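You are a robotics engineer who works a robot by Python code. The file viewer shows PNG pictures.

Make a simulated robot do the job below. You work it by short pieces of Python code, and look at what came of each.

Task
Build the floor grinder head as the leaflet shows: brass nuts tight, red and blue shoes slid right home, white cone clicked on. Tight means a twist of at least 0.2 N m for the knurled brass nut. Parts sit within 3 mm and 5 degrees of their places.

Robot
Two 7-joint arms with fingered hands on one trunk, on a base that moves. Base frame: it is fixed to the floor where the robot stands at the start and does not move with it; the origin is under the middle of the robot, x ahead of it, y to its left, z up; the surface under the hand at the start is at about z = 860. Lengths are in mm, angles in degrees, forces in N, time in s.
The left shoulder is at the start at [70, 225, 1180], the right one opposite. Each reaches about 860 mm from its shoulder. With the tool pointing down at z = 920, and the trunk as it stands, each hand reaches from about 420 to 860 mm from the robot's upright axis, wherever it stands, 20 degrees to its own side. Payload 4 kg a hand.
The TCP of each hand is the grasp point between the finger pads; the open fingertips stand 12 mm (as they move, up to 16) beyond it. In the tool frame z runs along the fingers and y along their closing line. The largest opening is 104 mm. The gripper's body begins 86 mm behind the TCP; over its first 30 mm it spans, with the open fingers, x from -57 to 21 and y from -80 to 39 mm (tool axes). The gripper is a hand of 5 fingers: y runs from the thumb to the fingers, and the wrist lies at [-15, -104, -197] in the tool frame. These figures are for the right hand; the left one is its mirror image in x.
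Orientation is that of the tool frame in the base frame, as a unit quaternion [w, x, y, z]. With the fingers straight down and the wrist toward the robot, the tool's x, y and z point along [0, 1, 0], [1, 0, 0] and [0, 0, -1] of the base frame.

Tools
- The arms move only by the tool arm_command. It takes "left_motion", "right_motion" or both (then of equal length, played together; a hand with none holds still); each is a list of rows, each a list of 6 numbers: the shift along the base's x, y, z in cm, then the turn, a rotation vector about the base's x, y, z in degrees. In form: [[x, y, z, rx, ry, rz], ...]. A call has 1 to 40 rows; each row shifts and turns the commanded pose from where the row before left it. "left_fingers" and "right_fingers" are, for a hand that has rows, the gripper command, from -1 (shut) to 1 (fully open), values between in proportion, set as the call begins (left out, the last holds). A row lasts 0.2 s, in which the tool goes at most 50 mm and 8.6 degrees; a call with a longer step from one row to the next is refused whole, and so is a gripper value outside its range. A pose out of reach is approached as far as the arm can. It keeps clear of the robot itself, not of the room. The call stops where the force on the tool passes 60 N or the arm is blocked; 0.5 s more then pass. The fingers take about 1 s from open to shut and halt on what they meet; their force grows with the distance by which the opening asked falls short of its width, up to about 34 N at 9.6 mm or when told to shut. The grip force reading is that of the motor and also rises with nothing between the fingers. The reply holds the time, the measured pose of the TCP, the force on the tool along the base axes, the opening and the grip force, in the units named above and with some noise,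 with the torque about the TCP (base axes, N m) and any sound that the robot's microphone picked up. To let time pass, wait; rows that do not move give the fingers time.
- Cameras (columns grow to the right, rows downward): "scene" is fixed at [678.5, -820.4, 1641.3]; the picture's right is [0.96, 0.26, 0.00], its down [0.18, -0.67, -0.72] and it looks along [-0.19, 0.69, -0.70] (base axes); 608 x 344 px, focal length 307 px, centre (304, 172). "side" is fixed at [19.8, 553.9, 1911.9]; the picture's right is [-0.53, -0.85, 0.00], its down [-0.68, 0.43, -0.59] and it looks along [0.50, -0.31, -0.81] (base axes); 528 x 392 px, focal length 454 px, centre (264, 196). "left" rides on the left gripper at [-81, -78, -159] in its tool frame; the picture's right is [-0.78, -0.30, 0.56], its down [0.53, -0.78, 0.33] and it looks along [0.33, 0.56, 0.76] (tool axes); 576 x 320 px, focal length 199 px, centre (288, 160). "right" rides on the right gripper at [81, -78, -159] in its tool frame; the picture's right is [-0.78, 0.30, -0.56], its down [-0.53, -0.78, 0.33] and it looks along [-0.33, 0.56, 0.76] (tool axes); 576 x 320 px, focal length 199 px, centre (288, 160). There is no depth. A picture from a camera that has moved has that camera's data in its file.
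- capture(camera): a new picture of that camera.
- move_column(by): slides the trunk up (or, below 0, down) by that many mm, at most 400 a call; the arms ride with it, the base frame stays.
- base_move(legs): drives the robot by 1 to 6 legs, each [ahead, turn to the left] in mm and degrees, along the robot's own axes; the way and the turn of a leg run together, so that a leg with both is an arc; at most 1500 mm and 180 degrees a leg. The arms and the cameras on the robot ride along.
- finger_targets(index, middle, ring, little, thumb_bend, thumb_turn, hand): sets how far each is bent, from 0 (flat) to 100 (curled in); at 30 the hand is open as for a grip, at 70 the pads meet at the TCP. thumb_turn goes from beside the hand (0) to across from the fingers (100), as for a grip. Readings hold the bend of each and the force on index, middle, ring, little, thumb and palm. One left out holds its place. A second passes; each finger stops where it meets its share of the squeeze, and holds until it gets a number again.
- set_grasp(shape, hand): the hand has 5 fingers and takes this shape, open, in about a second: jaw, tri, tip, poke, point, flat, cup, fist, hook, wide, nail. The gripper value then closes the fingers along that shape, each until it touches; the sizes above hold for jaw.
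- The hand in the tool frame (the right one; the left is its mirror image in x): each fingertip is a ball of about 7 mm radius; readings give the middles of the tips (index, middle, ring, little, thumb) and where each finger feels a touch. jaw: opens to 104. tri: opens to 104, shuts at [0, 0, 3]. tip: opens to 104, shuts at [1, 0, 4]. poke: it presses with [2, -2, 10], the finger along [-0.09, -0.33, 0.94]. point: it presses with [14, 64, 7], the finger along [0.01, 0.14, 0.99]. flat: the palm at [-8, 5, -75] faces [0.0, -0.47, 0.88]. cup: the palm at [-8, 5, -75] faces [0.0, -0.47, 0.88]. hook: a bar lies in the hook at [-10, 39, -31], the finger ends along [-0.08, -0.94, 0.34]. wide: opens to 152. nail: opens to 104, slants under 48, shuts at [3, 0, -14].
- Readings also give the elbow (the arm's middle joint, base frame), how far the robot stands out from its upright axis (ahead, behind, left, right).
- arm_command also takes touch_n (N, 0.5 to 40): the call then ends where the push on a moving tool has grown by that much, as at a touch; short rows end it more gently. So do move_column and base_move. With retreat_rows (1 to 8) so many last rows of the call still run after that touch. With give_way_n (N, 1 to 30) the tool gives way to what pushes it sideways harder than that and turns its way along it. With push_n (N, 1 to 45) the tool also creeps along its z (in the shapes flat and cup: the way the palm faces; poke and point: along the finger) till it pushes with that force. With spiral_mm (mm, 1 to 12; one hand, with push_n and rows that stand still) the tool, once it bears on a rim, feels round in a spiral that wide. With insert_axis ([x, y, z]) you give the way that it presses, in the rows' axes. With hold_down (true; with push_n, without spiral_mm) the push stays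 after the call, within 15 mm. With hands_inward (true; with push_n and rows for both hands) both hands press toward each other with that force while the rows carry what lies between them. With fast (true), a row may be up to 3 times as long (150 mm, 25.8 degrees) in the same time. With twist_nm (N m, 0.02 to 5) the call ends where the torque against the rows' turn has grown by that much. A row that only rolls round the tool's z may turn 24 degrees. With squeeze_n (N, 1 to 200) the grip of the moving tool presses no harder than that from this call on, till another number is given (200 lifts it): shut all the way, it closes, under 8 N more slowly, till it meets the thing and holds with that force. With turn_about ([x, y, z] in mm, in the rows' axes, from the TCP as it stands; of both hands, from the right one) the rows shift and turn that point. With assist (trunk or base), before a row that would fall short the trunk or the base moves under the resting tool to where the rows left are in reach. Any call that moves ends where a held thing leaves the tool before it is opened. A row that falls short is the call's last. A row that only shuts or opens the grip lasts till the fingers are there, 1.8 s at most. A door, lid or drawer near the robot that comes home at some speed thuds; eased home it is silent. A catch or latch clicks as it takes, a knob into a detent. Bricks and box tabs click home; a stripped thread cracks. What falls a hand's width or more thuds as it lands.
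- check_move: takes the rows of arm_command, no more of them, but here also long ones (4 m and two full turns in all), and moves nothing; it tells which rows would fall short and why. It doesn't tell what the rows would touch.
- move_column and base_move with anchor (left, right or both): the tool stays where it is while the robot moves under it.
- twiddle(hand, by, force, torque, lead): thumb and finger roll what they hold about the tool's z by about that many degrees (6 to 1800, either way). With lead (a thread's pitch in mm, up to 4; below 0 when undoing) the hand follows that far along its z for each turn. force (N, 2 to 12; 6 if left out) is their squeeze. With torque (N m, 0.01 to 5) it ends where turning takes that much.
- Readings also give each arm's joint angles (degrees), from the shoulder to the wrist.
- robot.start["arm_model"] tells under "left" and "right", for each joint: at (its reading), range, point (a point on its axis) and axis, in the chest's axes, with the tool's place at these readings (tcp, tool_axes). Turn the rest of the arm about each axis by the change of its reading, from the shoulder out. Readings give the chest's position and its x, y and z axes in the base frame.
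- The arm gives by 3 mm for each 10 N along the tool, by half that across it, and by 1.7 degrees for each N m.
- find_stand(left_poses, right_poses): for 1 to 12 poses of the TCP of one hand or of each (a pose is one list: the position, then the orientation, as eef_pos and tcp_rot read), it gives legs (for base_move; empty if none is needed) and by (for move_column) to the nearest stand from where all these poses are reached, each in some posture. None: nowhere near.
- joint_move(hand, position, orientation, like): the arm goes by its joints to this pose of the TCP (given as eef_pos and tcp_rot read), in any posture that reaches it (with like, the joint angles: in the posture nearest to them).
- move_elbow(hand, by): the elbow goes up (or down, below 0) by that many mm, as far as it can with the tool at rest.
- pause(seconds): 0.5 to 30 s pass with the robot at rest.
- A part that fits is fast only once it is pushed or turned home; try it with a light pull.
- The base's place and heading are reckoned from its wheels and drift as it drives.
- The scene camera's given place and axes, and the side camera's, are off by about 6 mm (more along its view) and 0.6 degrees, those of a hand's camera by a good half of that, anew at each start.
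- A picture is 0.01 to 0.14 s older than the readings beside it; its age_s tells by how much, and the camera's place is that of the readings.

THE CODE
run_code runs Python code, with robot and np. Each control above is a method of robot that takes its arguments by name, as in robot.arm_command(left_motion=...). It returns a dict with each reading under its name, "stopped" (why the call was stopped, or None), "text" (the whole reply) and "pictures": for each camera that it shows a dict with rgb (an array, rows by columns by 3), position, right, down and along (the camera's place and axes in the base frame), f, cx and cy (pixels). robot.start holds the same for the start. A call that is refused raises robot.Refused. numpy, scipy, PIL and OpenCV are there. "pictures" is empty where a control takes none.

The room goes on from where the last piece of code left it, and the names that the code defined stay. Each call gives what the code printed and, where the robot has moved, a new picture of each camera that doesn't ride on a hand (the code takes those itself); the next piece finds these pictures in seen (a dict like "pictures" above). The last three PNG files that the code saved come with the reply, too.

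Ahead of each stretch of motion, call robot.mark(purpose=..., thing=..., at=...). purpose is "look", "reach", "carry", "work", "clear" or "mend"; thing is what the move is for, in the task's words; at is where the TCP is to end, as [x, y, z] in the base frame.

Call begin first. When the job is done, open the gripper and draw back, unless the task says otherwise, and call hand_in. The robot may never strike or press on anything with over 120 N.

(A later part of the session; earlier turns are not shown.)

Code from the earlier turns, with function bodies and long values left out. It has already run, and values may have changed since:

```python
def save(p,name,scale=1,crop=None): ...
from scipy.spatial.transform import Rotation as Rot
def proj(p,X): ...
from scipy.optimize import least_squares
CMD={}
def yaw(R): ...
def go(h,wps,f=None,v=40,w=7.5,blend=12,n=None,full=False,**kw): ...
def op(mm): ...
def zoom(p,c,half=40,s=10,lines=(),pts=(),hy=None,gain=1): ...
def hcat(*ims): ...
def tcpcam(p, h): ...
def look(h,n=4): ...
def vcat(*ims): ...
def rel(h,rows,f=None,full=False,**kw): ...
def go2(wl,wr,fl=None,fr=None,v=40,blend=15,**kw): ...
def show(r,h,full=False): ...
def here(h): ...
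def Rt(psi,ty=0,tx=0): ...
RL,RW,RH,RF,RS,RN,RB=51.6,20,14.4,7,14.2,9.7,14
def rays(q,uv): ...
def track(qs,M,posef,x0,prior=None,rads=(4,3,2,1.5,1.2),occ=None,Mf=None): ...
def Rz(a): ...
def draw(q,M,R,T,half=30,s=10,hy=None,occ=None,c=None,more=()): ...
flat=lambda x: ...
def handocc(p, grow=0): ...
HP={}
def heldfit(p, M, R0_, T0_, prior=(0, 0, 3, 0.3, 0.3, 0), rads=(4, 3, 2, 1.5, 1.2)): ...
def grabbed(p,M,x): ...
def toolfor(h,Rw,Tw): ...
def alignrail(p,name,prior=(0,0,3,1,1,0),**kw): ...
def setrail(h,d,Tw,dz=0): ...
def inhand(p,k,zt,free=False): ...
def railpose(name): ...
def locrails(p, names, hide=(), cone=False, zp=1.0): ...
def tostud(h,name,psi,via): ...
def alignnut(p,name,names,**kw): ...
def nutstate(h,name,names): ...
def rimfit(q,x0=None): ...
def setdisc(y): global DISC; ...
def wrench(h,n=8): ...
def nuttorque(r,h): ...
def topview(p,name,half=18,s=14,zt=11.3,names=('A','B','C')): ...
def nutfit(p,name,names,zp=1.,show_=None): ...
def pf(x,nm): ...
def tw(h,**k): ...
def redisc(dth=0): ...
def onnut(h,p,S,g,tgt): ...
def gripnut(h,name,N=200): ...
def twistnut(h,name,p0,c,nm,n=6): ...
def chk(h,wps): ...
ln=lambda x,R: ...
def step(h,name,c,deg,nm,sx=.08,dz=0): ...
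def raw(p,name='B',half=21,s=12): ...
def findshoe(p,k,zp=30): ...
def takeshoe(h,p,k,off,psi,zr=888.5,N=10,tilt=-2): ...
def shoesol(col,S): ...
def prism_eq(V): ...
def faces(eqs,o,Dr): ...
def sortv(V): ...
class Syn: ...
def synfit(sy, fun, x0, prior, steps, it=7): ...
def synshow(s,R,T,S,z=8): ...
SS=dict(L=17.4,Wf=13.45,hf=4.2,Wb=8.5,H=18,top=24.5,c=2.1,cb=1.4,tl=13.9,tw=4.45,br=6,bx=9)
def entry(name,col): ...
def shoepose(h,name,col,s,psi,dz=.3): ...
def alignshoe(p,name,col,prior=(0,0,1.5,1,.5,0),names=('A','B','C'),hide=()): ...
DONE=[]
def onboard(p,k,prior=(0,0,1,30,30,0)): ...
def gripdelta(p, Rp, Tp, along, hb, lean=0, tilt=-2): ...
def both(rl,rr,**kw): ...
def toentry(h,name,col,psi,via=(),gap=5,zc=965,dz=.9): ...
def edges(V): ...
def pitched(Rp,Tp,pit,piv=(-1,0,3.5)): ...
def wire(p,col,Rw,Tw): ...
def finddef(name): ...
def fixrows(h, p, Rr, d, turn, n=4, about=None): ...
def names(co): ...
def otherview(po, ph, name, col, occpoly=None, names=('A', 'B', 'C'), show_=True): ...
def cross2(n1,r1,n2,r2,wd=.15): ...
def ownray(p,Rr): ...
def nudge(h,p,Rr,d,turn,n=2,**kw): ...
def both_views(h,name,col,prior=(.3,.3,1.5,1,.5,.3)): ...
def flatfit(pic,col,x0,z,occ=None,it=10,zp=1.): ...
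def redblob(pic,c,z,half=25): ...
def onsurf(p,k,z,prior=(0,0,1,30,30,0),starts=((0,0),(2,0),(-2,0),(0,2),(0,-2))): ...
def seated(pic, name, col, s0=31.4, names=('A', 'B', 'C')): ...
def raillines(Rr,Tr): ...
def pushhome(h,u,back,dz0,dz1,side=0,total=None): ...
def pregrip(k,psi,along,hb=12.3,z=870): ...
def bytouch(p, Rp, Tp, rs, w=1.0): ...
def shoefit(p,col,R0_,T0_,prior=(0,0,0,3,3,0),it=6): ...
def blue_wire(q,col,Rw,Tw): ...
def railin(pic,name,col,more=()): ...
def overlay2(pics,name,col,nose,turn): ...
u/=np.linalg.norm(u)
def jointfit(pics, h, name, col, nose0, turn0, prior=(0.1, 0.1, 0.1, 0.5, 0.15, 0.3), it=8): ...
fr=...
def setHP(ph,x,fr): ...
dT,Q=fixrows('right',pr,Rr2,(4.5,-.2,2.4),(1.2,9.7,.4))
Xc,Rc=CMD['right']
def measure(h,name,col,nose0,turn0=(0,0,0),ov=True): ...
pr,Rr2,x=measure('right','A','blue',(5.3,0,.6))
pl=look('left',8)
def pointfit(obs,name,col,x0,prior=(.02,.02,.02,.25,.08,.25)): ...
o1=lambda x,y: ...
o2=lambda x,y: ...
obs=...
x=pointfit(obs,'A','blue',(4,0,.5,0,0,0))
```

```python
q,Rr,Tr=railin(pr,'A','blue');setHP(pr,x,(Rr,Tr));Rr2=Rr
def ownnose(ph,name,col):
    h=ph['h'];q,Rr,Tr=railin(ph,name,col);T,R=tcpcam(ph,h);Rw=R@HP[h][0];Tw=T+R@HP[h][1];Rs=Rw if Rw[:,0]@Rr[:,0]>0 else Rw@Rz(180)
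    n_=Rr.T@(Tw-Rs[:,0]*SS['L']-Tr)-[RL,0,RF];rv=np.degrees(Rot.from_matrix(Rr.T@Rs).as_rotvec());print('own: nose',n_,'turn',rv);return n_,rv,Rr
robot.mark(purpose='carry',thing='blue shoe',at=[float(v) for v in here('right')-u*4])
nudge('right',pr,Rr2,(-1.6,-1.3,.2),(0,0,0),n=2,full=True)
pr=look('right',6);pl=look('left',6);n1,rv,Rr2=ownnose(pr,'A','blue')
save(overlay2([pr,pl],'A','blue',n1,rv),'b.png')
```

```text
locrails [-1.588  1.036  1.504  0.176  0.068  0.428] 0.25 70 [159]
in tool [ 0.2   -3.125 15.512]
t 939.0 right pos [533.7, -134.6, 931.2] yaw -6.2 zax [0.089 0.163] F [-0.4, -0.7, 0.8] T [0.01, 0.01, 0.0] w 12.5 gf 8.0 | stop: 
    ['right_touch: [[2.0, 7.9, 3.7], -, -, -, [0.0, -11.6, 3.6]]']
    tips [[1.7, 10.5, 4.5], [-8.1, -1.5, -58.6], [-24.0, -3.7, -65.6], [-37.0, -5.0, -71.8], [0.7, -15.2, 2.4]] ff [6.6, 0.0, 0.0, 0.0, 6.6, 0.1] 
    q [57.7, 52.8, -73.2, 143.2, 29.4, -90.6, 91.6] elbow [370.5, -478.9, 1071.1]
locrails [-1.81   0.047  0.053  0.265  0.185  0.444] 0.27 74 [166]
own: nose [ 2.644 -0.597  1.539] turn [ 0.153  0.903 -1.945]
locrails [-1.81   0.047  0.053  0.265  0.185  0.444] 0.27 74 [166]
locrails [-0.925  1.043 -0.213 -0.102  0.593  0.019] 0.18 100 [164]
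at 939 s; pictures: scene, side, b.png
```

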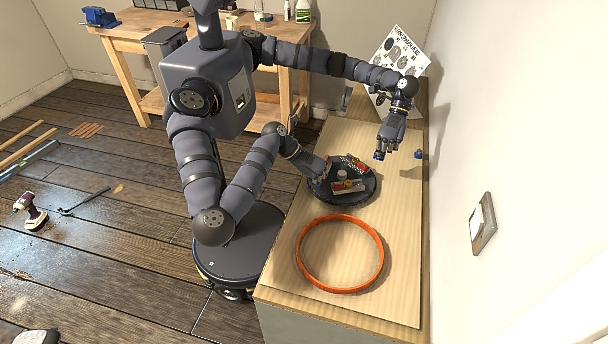

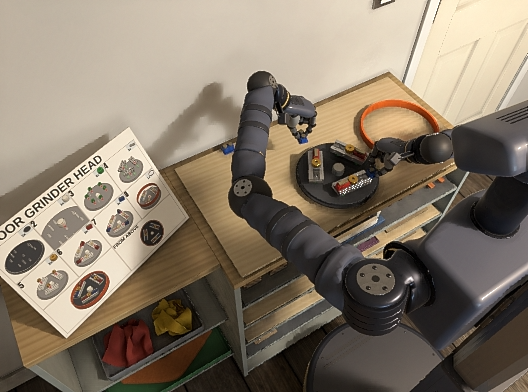

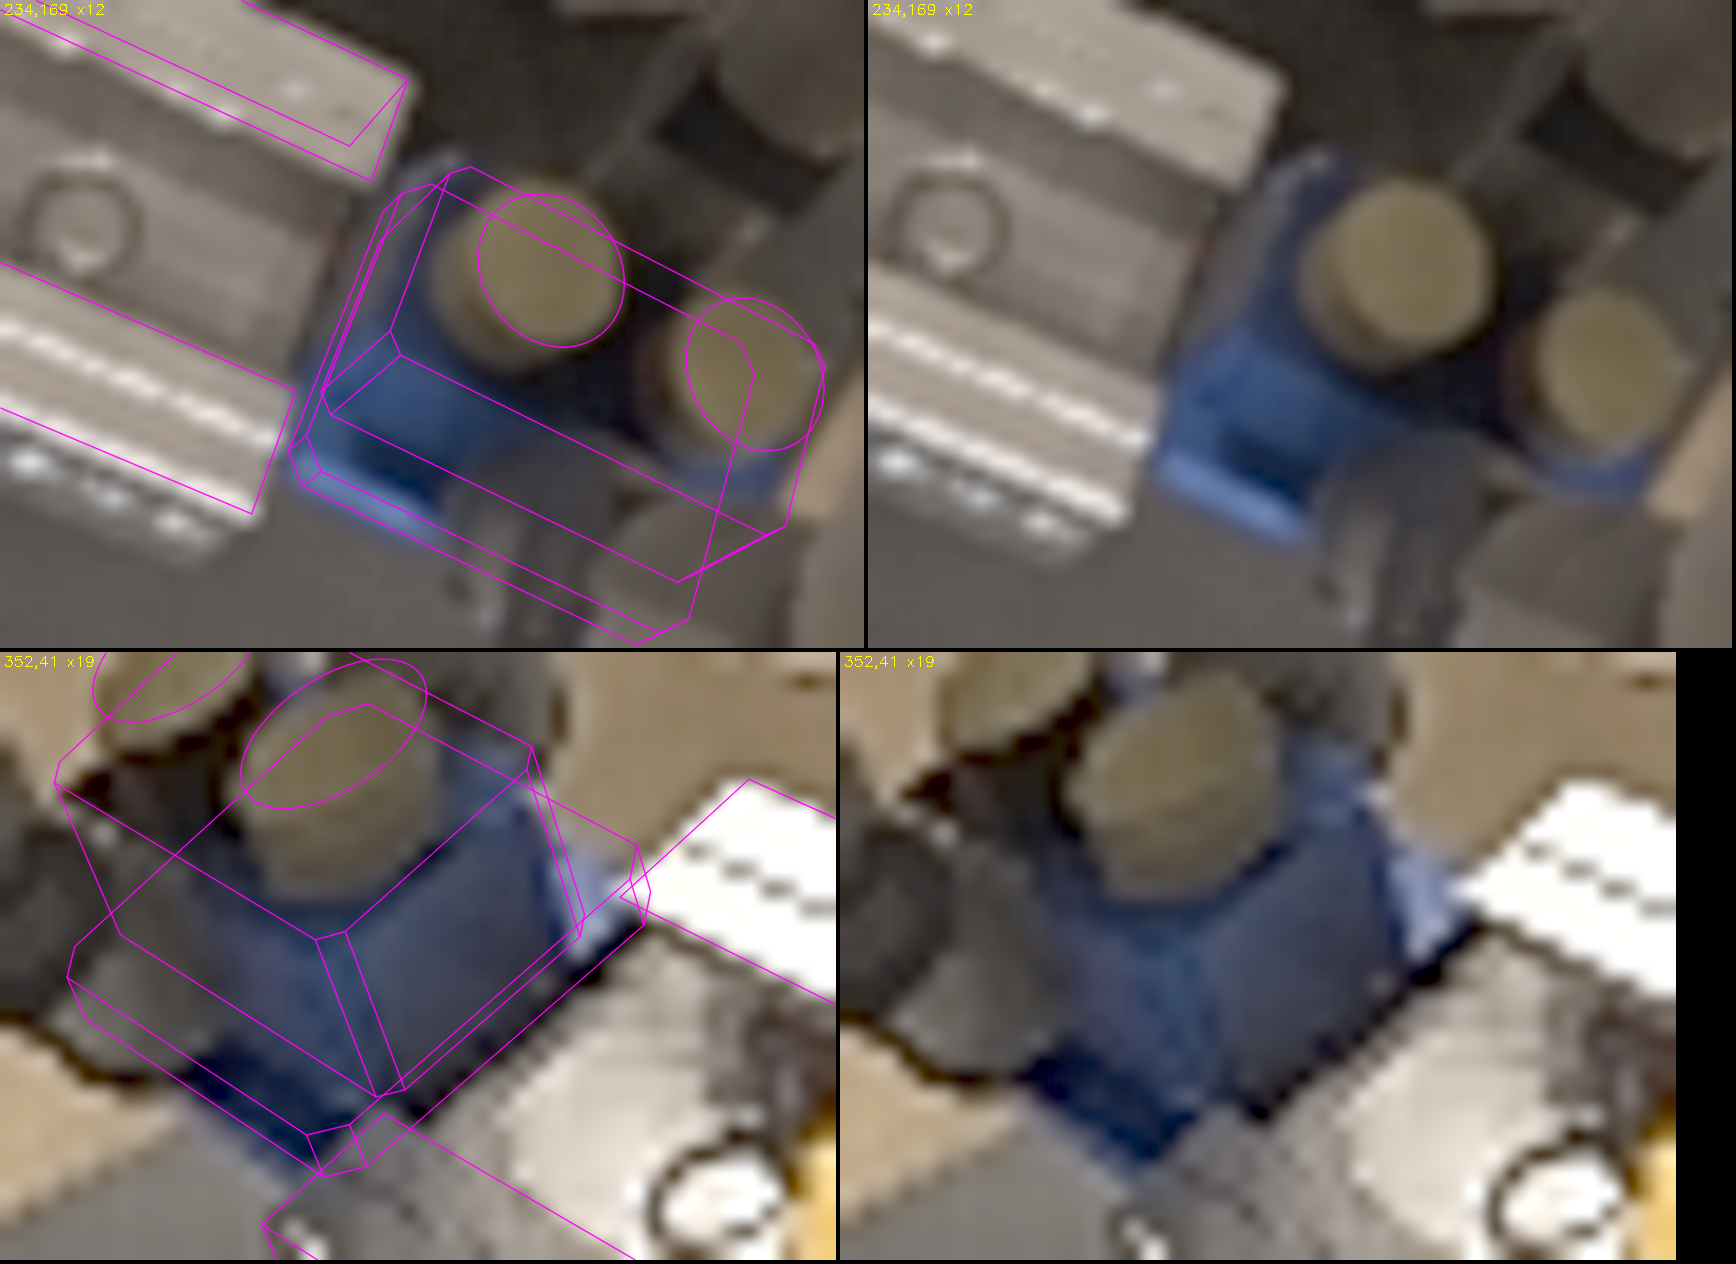

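```python
u=Rr2[:,0].copy();u[2]=0;u/=np.linalg.norm(u);sv=np.cross([0,0,1],u)
robot.mark(purpose='work',thing='blue shoe',at=[float(v) for v in here('right')-u*15]);Xa=here('right')
r=rel('right',[list(-u*1.2-sv*.2+[0,0,.3])]+[list(-u*1.6)]*2+[list(-u*2.7)]*4,touch_n=4,full=True)
print('went',(here('right')-Xa)@-u,(here('right')-Xa)@sv)
pr=look('right',6);pl=look('left',6)
save(vcat(zoom(pr,(262,195),60,7,hy=45,gain=1.5),zoom(pl,(385,65),50,8,hy=30,gain=1.4)),'c.png')
```

```text
t 940.8 right pos [536.0, -119.5, 932.8] yaw -6.2 zax [0.087 0.162] F [-0.2, -1.6, 1.6] T [-0.01, 0.07, 0.02] w 10.8 gf 7.9 | stop: 
    ['right_touch: [[0.7, 8.1, 2.5], -, -, -, [-2.1, -10.7, 4.5]]']
    tips [[1.1, 9.5, 4.6], [-8.1, -1.5, -58.6], [-24.0, -3.7, -65.6], [-37.0, -5.0, -71.8], [0.5, -12.8, 2.6]] ff [6.8, 0.0, 0.0, 0.0, 9.7, 0.0] 
    q [58.1, 48.9, -73.5, 142.1, 29.1, -93.2, 92.2] elbow [386.0, -459.2, 1065.2]
went 15.282872447814233 -0.9635719573162705
at 941 s; pictures: scene, side, c.png
```

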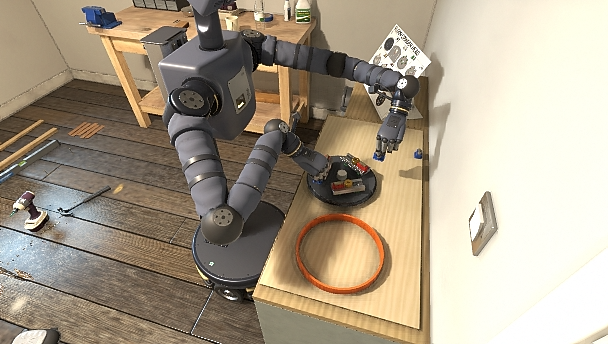

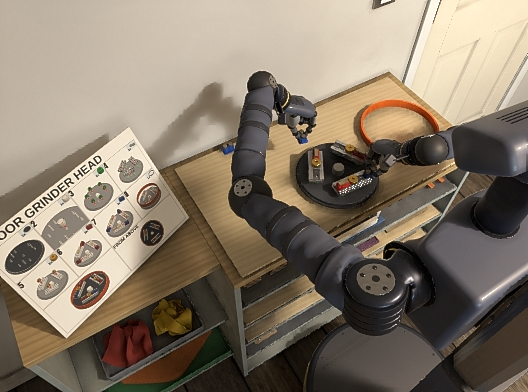

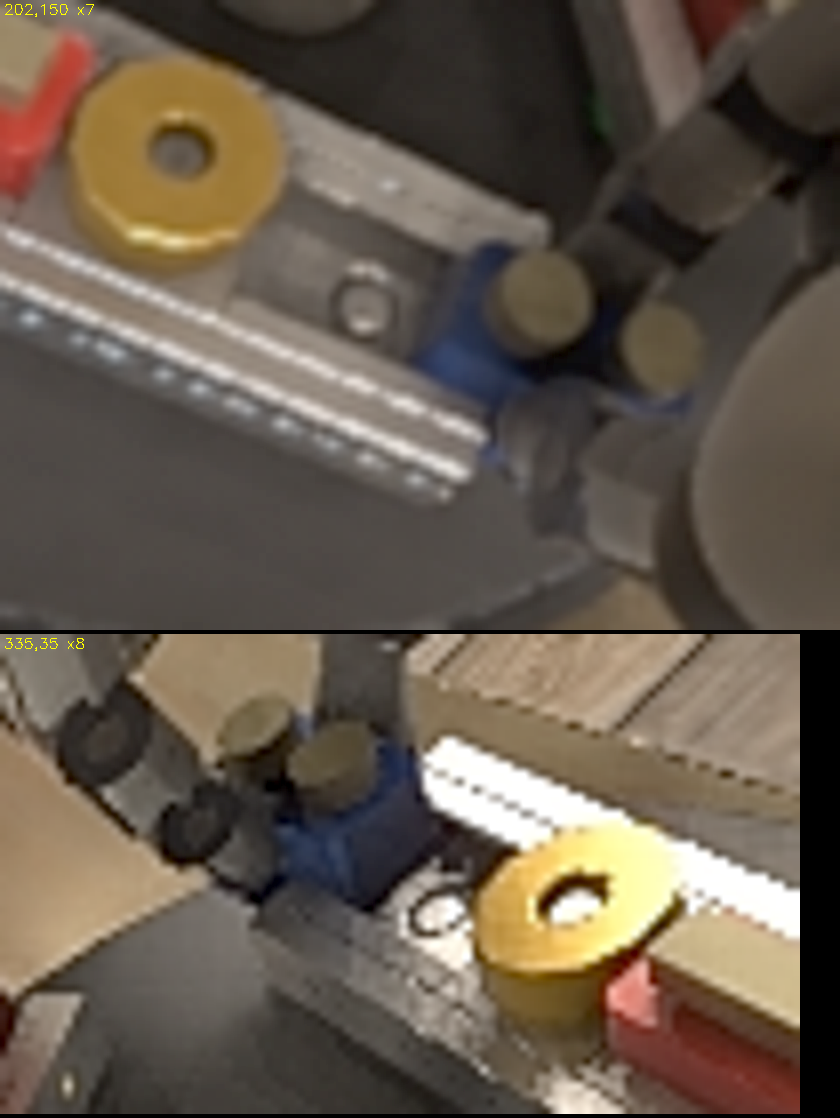

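```python
Xa=pushhome('right',u,26,-1.8,0)
pr=look('right',4);a=zoom(pr,(255,190),60,6,hy=45,gain=1.5)
r=rel('right',[list(-u*3.2+[0,0,.3])]*4+[list(-u*3+[0,0,1.6])]*3+[list(-u*1.7)]*10,touch_n=7,full=True)
print('went',(here('right')-Xa)@-u)
pr=look('right',6);pl=look('left',6)
save(vcat(hcat(a,zoom(pr,(252,190),60,6,hy=45,gain=1.5)),zoom(pl,(390,65),50,8,hy=30,gain=1.4)),'c.png')
```

```text
t 942.5 right pos [537.1, -121.3, 931.4] yaw -6.2 zax [0.089 0.163] F [0.4, 0.0, 0.1] T [0.0, 0.02, 0.01] w 25.7 gf 0.1 | stop: 
t 943.6 right pos [534.3, -145.0, 931.7] yaw -6.2 zax [0.089 0.163] F [-0.6, 0.3, 0.8] T [0.0, -0.02, 0.0] w 25.8 gf 0.1 | stop: 
t 945.3 right pos [534.7, -145.3, 931.7] yaw -6.2 zax [0.089 0.163] F [1.2, 0.7, -0.7] T [0.0, 0.05, 0.01] w 0.0 gf 7.8 | stop: 
    ['right_mean force: [-0.09, -0.06, 0.0]']
    tips [[2.4, 3.8, 4.2], [-8.9, -3.0, -46.9], [-24.4, -7.7, -55.1], [-35.4, -7.4, -62.1], [0.4, -8.2, 4.2]] ff [0.1, 0.1, 0.0, 0.0, 0.1, 0.1] 
    q [56.7, 55.3, -72.2, 143.6, 29.7, -88.6, 90.5] elbow [363.1, -480.4, 1075.2]
t 949.2 right pos [536.3, -116.3, 937.8] yaw -6.3 zax [0.089 0.163] F [-0.4, -4.6, 0.5] T [0.02, 0.0, -0.03] w 0.0 gf 7.9 | stop: stopped in row 15 (right hand): the force on the tool changed by as much as was asked; the commanded pose now 
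    tips [[1.7, 2.8, 3.6], [-7.7, -3.3, -47.7], [-25.4, -7.3, -56.1], [-35.4, -7.4, -62.1], [-1.1, -7.9, 4.4]] ff [0.0, 0.1, 0.0, 0.0, 0.0, 0.0] 
    q [58.9, 47.9, -73.5, 142.2, 29.5, -94.5, 92.7] elbow [391.3, -456.3, 1068.8]
went 28.769307147566487
at 949 s; pictures: scene, side, c.png
```

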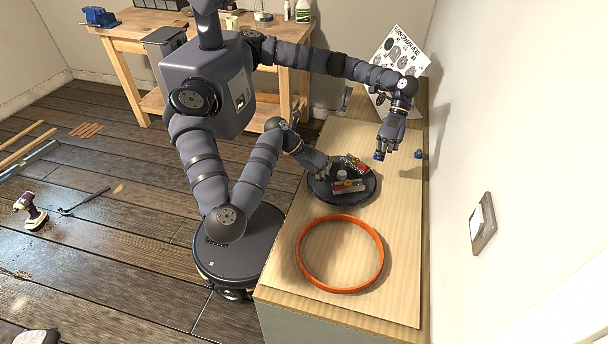

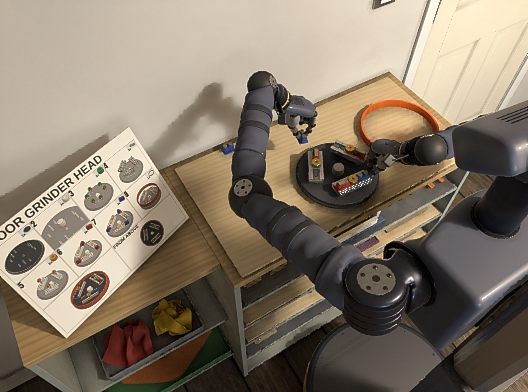

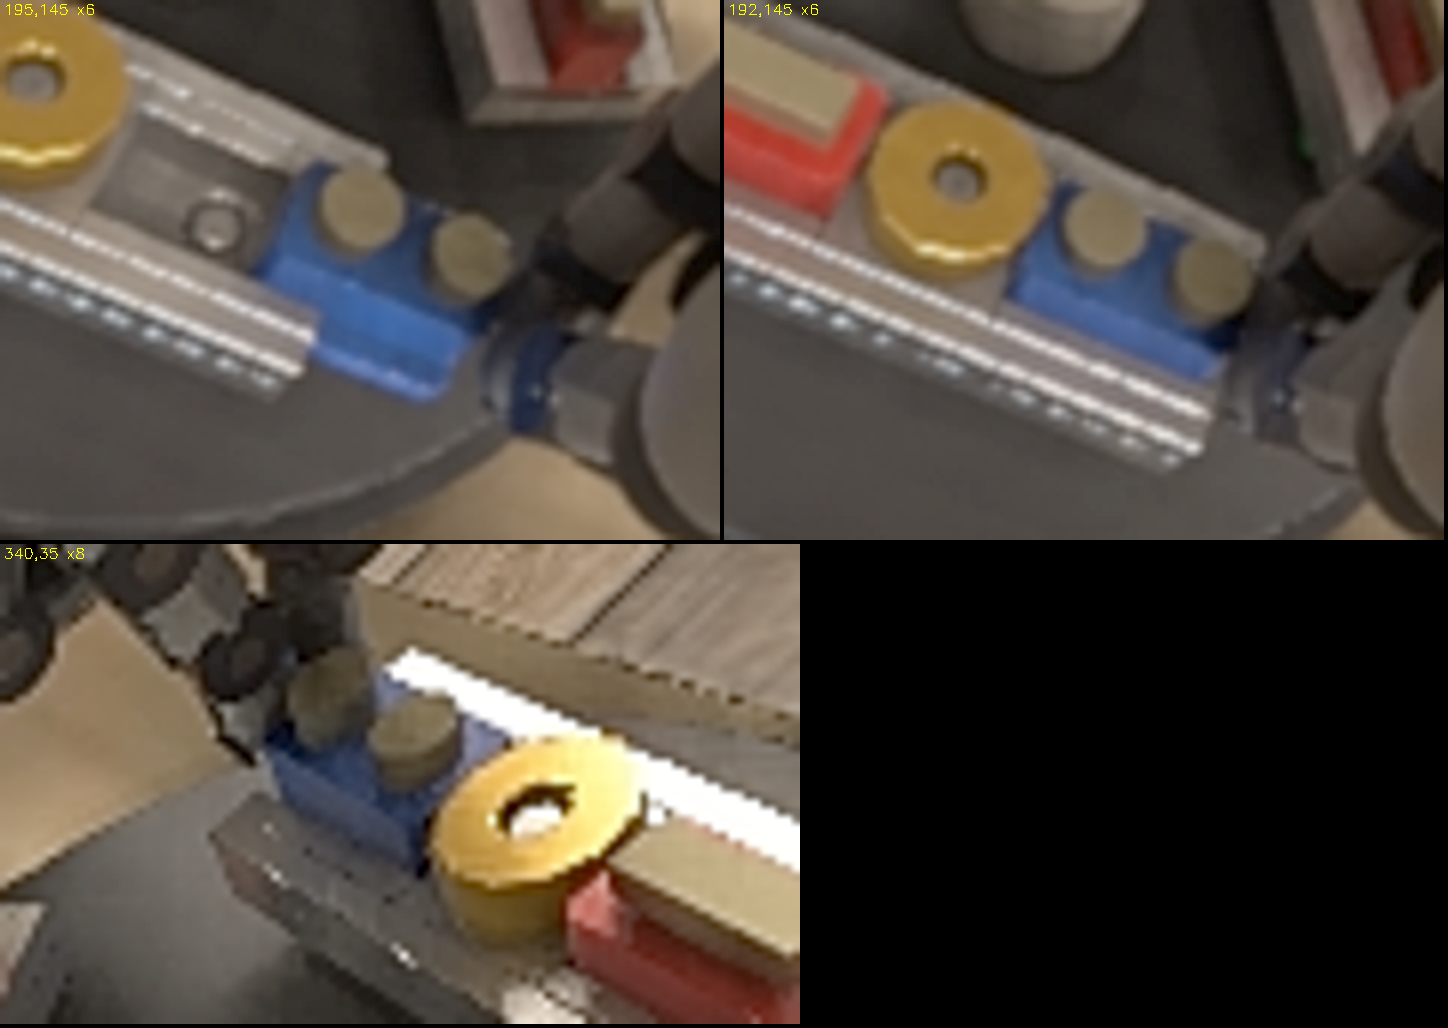

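```python
save(hcat(*seated(pr,'A','blue')),'c.png');DONE.append(('A','blue'))
print(np.array(robot.start['arm_model']['right']['range']).tolist())
X=here('right');wr=[(X+u*6+[0,0,3],None),(X+u*16+[0,0,30],None),((640,-230,970),Rt(25,0,-3)),((760,-290,965),Rt(55,0,-3))];chk('right',wr)
HP['left']=shoefit(pl,'blue',*HP['left'],(.3,.3,1.5,.6,.6,.5))[:2];print(HP['left'])
S_,u,an=entry('C','blue');X1,R1=shoepose('left','C','blue',RL+SS['L']+9,-65,.9);print(X1,yaw(R1),u)
wl=[((*(X1+u*12)[:2],965),R1),(X1+u*4+[0,0,1],None),(X1,None)];chk('left',wl)
```

```text
locrails [-1.482  0.714 -0.286  0.373  0.344  0.586] 0.37 64 [84, 129, 108]
A blue centre from stud [31.425 -2.146  1.672] 6.7
[[-66.0, 170.0], [-23.0, 147.0], [-147.0, 147.0], [2.0, 144.0], [-164.0, 164.0], [-115.0, 115.0], [-172.0, 172.0]]
every row is in reach
right fingertips at the last pose, as now bent (base frame): [[760.0, -285.0, 960.0], [763.0, -298.0, 1012.0], [774.0, -311.0, 1020.0], [783.0, -319.0, 1026.0], [756.0, -296.0, 960.0]]
(array([[ 0.999,  0.029, -0.03 ],
       [ 0.031, -0.996,  0.079],
       [-0.027, -0.08 , -0.996]]), array([-2.142, -1.316, 17.211]))
[708.75  -90.442 934.089] -62.89512025266292 [0.904 0.428 0.   ]
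every row is in reach
left fingertips at the last pose, as now bent (base frame): [[714.0, -101.0, 933.0], [715.0, -80.0, 994.0], [730.0, -70.0, 1000.0], [739.0, -62.0, 1005.0], [704.0, -80.0, 933.0]]
at 949 s; pictures: scene, side, c.png
```

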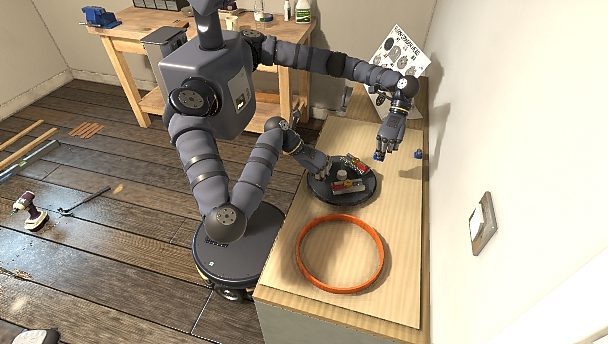

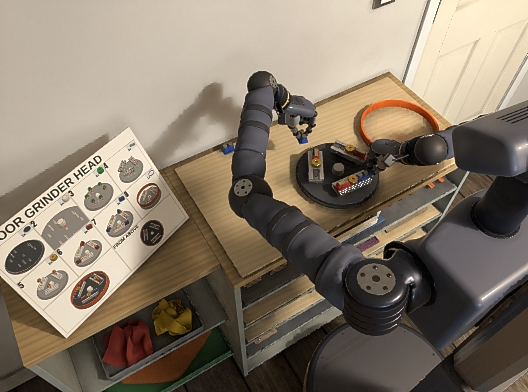

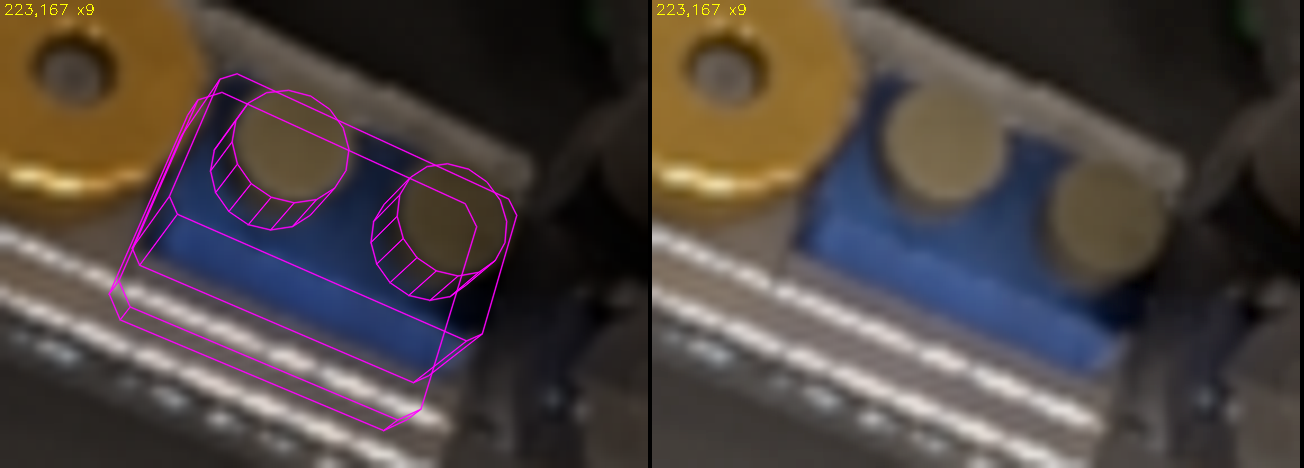

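```python
robot.mark(purpose='clear',thing='blue shoe',at=[float(v) for v in wr[1][0]])
go('right',wr[:2],blend=4,f=op(24))
robot.mark(purpose='carry',thing='blue shoe',at=[float(v) for v in X1])
r=go2(wl,wr[2:],blend=6);show(r,'left',True)
pl,Rr2,x=measure('left','C','blue',(9,0,.9));pr=look('right',8)
```

```text
t 949.9 right pos [536.4, -131.1, 966.9] yaw -6.2 zax [0.083 0.164] F [-1.3, 0.2, -0.1] T [0.01, -0.01, 0.03] w 5.1 gf 0.0 | stop: 
t 952.8 left pos [710.1, -88.9, 937.0] yaw -63.3 zax [ 0.012 -0.087] F [-0.4, 0.1, -0.4] T [0.01, -0.01, -0.01] w 9.4 gf 8.0 | stop: 
t 952.8 right pos [759.6, -287.8, 962.8] yaw 55.1 zax [0.031 0.045] F [0.7, 0.9, -0.5] T [0.0, 0.02, -0.01] w 23.0 gf 0.0 | stop: 
t 952.8 left pos [710.1, -88.9, 937.0] yaw -63.3 zax [ 0.012 -0.087] F [-0.4, 0.1, -0.4] T [0.01, -0.01, -0.01] w 9.4 gf 8.0 | stop: 
    ['left_touch: [[-1.0, 8.3, 4.3], -, -, -, [-1.1, -9.0, 3.4]]']
    tips [[-1.7, 10.8, 4.4], [8.6, -2.6, -58.6], [25.0, -3.5, -65.7], [36.2, -6.5, -71.0], [-0.6, -11.3, 0.8]] ff [6.3, 0.1, 0.0, 0.0, 6.3, 0.0] 
    q [77.2, 13.9, -80.3, 75.7, 80.5, -51.5, -3.8] elbow [500.6, 287.7, 1111.6]
locrails [-2.798  1.768 -0.254  0.066 -0.151  1.325] 0.15 31 [161]
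locrails [-0.329  0.236  2.428  0.031  0.081  1.404] 0.28 24 [161]
joint: nose [ 9.565 -2.917 -0.931] turn [-2.375  2.219 -1.322] 7.2 sd [0.135 0.186 0.164 0.607 0.521 0.565]
locrails [-2.798  1.768 -0.254  0.066 -0.151  1.325] 0.15 31 [161]
locrails [-0.329  0.236  2.428  0.031  0.081  1.404] 0.28 24 [161]
joint: nose [ 9.988 -4.021  0.665] turn [ 1.605 -0.201 -1.606] 6.4 sd [0.113 0.159 0.15  0.479 0.412 0.458]
in tool [-2.302 -1.93  18.513]
locrails [-2.798  1.768 -0.254  0.066 -0.151  1.325] 0.15 31 [161]
locrails [-0.329  0.236  2.428  0.031  0.081  1.404] 0.28 24 [161]
at 953 s; pictures: scene, side, b.png
```

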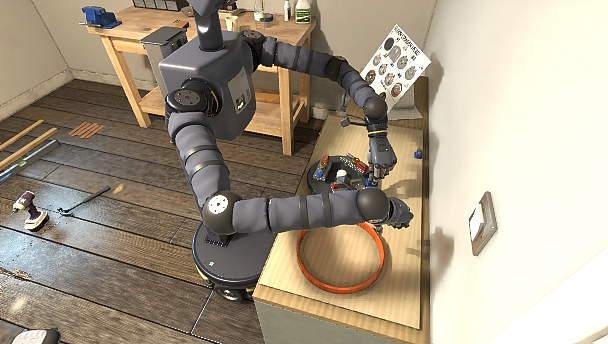

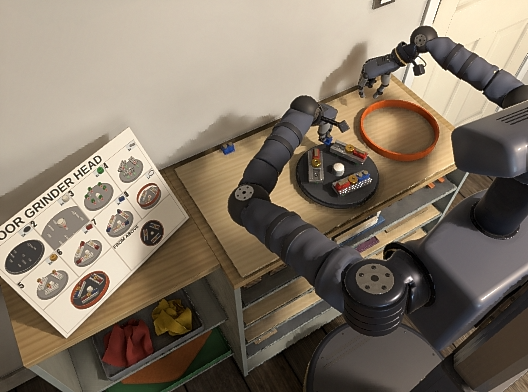

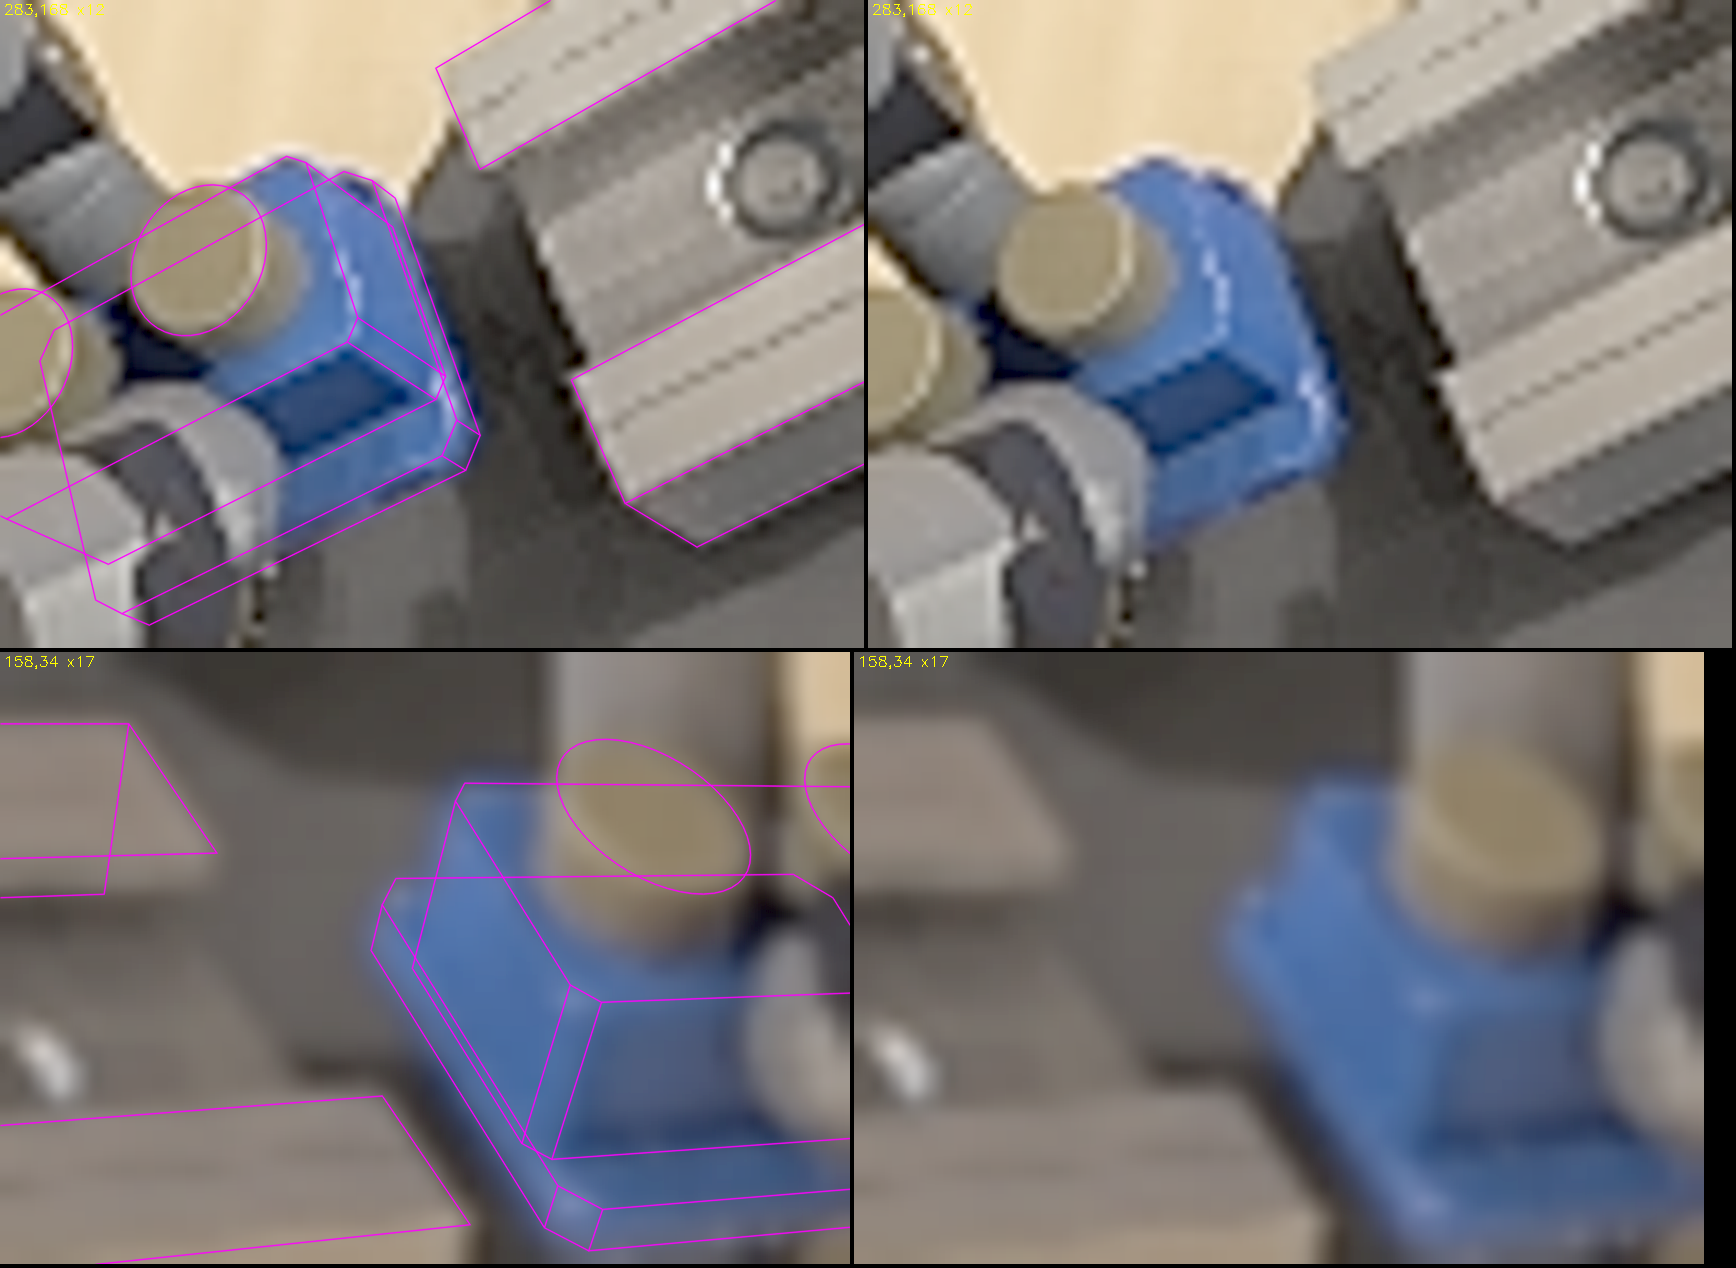

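```python
nudge('left',pl,Rr2,(-6,3.8,0),(-1.2,0,1.5),n=3,full=True)
pl,Rr2,x=measure('left','C','blue',(4.3,0,.6))
```

```text
t 953.7 left pos [702.4, -90.2, 935.3] yaw -61.7 zax [ 0.02  -0.104] F [-0.2, -0.3, -2.0] T [0.01, 0.01, -0.01] w 9.4 gf 8.1 | stop: 
    ['left_touch: [[-0.7, 9.5, 4.4], -, -, -, [-1.1, -8.6, 3.9]]']
    tips [[-1.7, 10.8, 4.4], [8.6, -2.6, -58.6], [25.0, -3.5, -65.7], [36.2, -6.5, -71.0], [-0.6, -11.3, 0.8]] ff [6.3, 0.0, 0.1, 0.0, 6.3, 0.0] 
    q [76.6, 15.5, -80.7, 79.3, 77.6, -50.2, 0.6] elbow [501.3, 295.2, 1108.6]
locrails [-3.096  1.987  1.724 -0.017 -0.244  1.378] 0.16 32 [161]
locrails [  8.637  14.848 -28.522   0.027   0.03    0.731] 0.23 38 [58]
joint: nose [3.97  0.384 1.164] turn [ 0.904 -0.475 -1.191] 6.8 sd [0.129 0.143 0.18  0.414 0.411 0.406]
locrails [-3.096  1.987  1.724 -0.017 -0.244  1.378] 0.16 32 [161]
locrails [  8.637  14.848 -28.522   0.027   0.03    0.731] 0.23 38 [58]
joint: nose [3.058 1.294 2.481] turn [ 1.189  1.228 -2.482] 6.9 sd [0.124 0.142 0.171 0.407 0.428 0.426]
in tool [-3.822 -2.976 15.876]
locrails [-3.096  1.987  1.724 -0.017 -0.244  1.378] 0.16 32 [161]
locrails [  8.637  14.848 -28.522   0.027   0.03    0.731] 0.23 38 [58]
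at 954 s; pictures: scene, side, b.png
```

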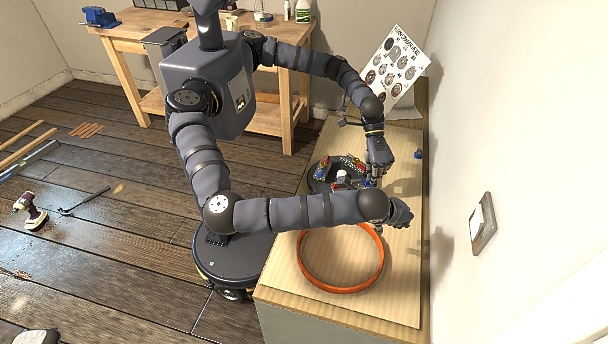

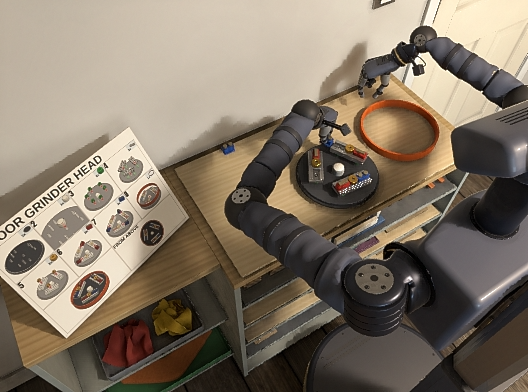

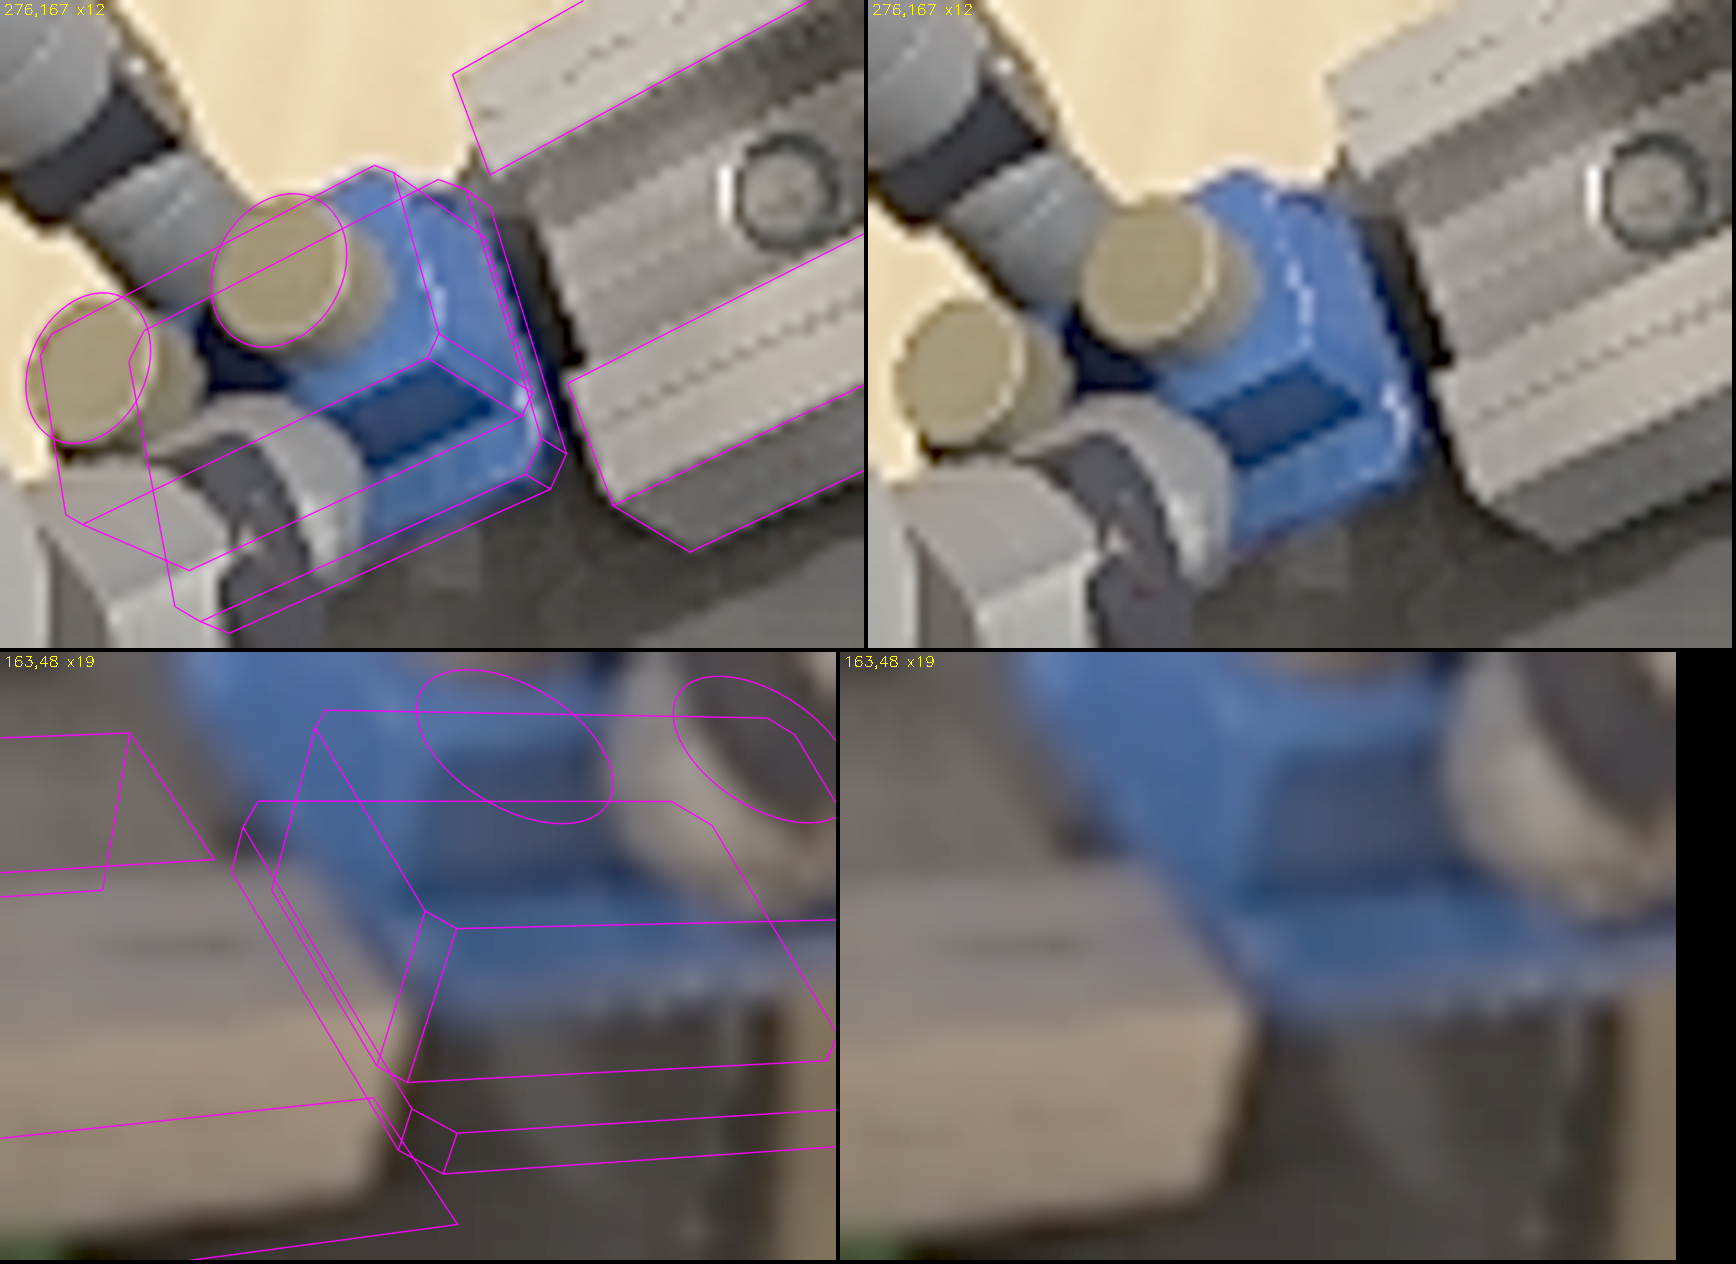

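```python
railin0=railin
def railin(pic,name,col,more=()):
    if 'fix' in pic: q=dict(pic['fix'][0]);q['rgb']=pic['rgb'];return q,pic['fix'][1],pic['fix'][2]
    return railin0(pic,name,col,more)
FIX=railin0(pr,'C','blue')
pr2=look('right',8);pr2['fix']=FIX
x,ims,fr=jointfit([pl,pr2],'left','C','blue',(4.3,0,.6),(0,0,0));x,ims,fr=jointfit([pl,pr2],'left','C','blue',x[:3],x[3:]*.7);setHP(pl,x,fr)
save(overlay2([pl,pr2],'C','blue',x[:3],x[3:]),'b.png')
```

```text
locrails [-0.309  0.276  2.471  0.083  0.061  1.382] 0.27 25 [160]
locrails [-3.096  1.987  1.724 -0.017 -0.244  1.378] 0.16 32 [161]
joint: nose [ 3.958 -0.161  0.255] turn [ 0.879  0.214 -1.257] 6.3 sd [0.115 0.128 0.135 0.392 0.386 0.415]
locrails [-3.096  1.987  1.724 -0.017 -0.244  1.378] 0.16 32 [161]
joint: nose [ 3.867 -0.029  0.365] turn [ 0.86   0.281 -1.675] 6.4 sd [0.116 0.119 0.136 0.377 0.386 0.434]
in tool [-2.965 -2.055 17.771]
locrails [-3.096  1.987  1.724 -0.017 -0.244  1.378] 0.16 32 [161]
at 954 s; pictures: b.png
```

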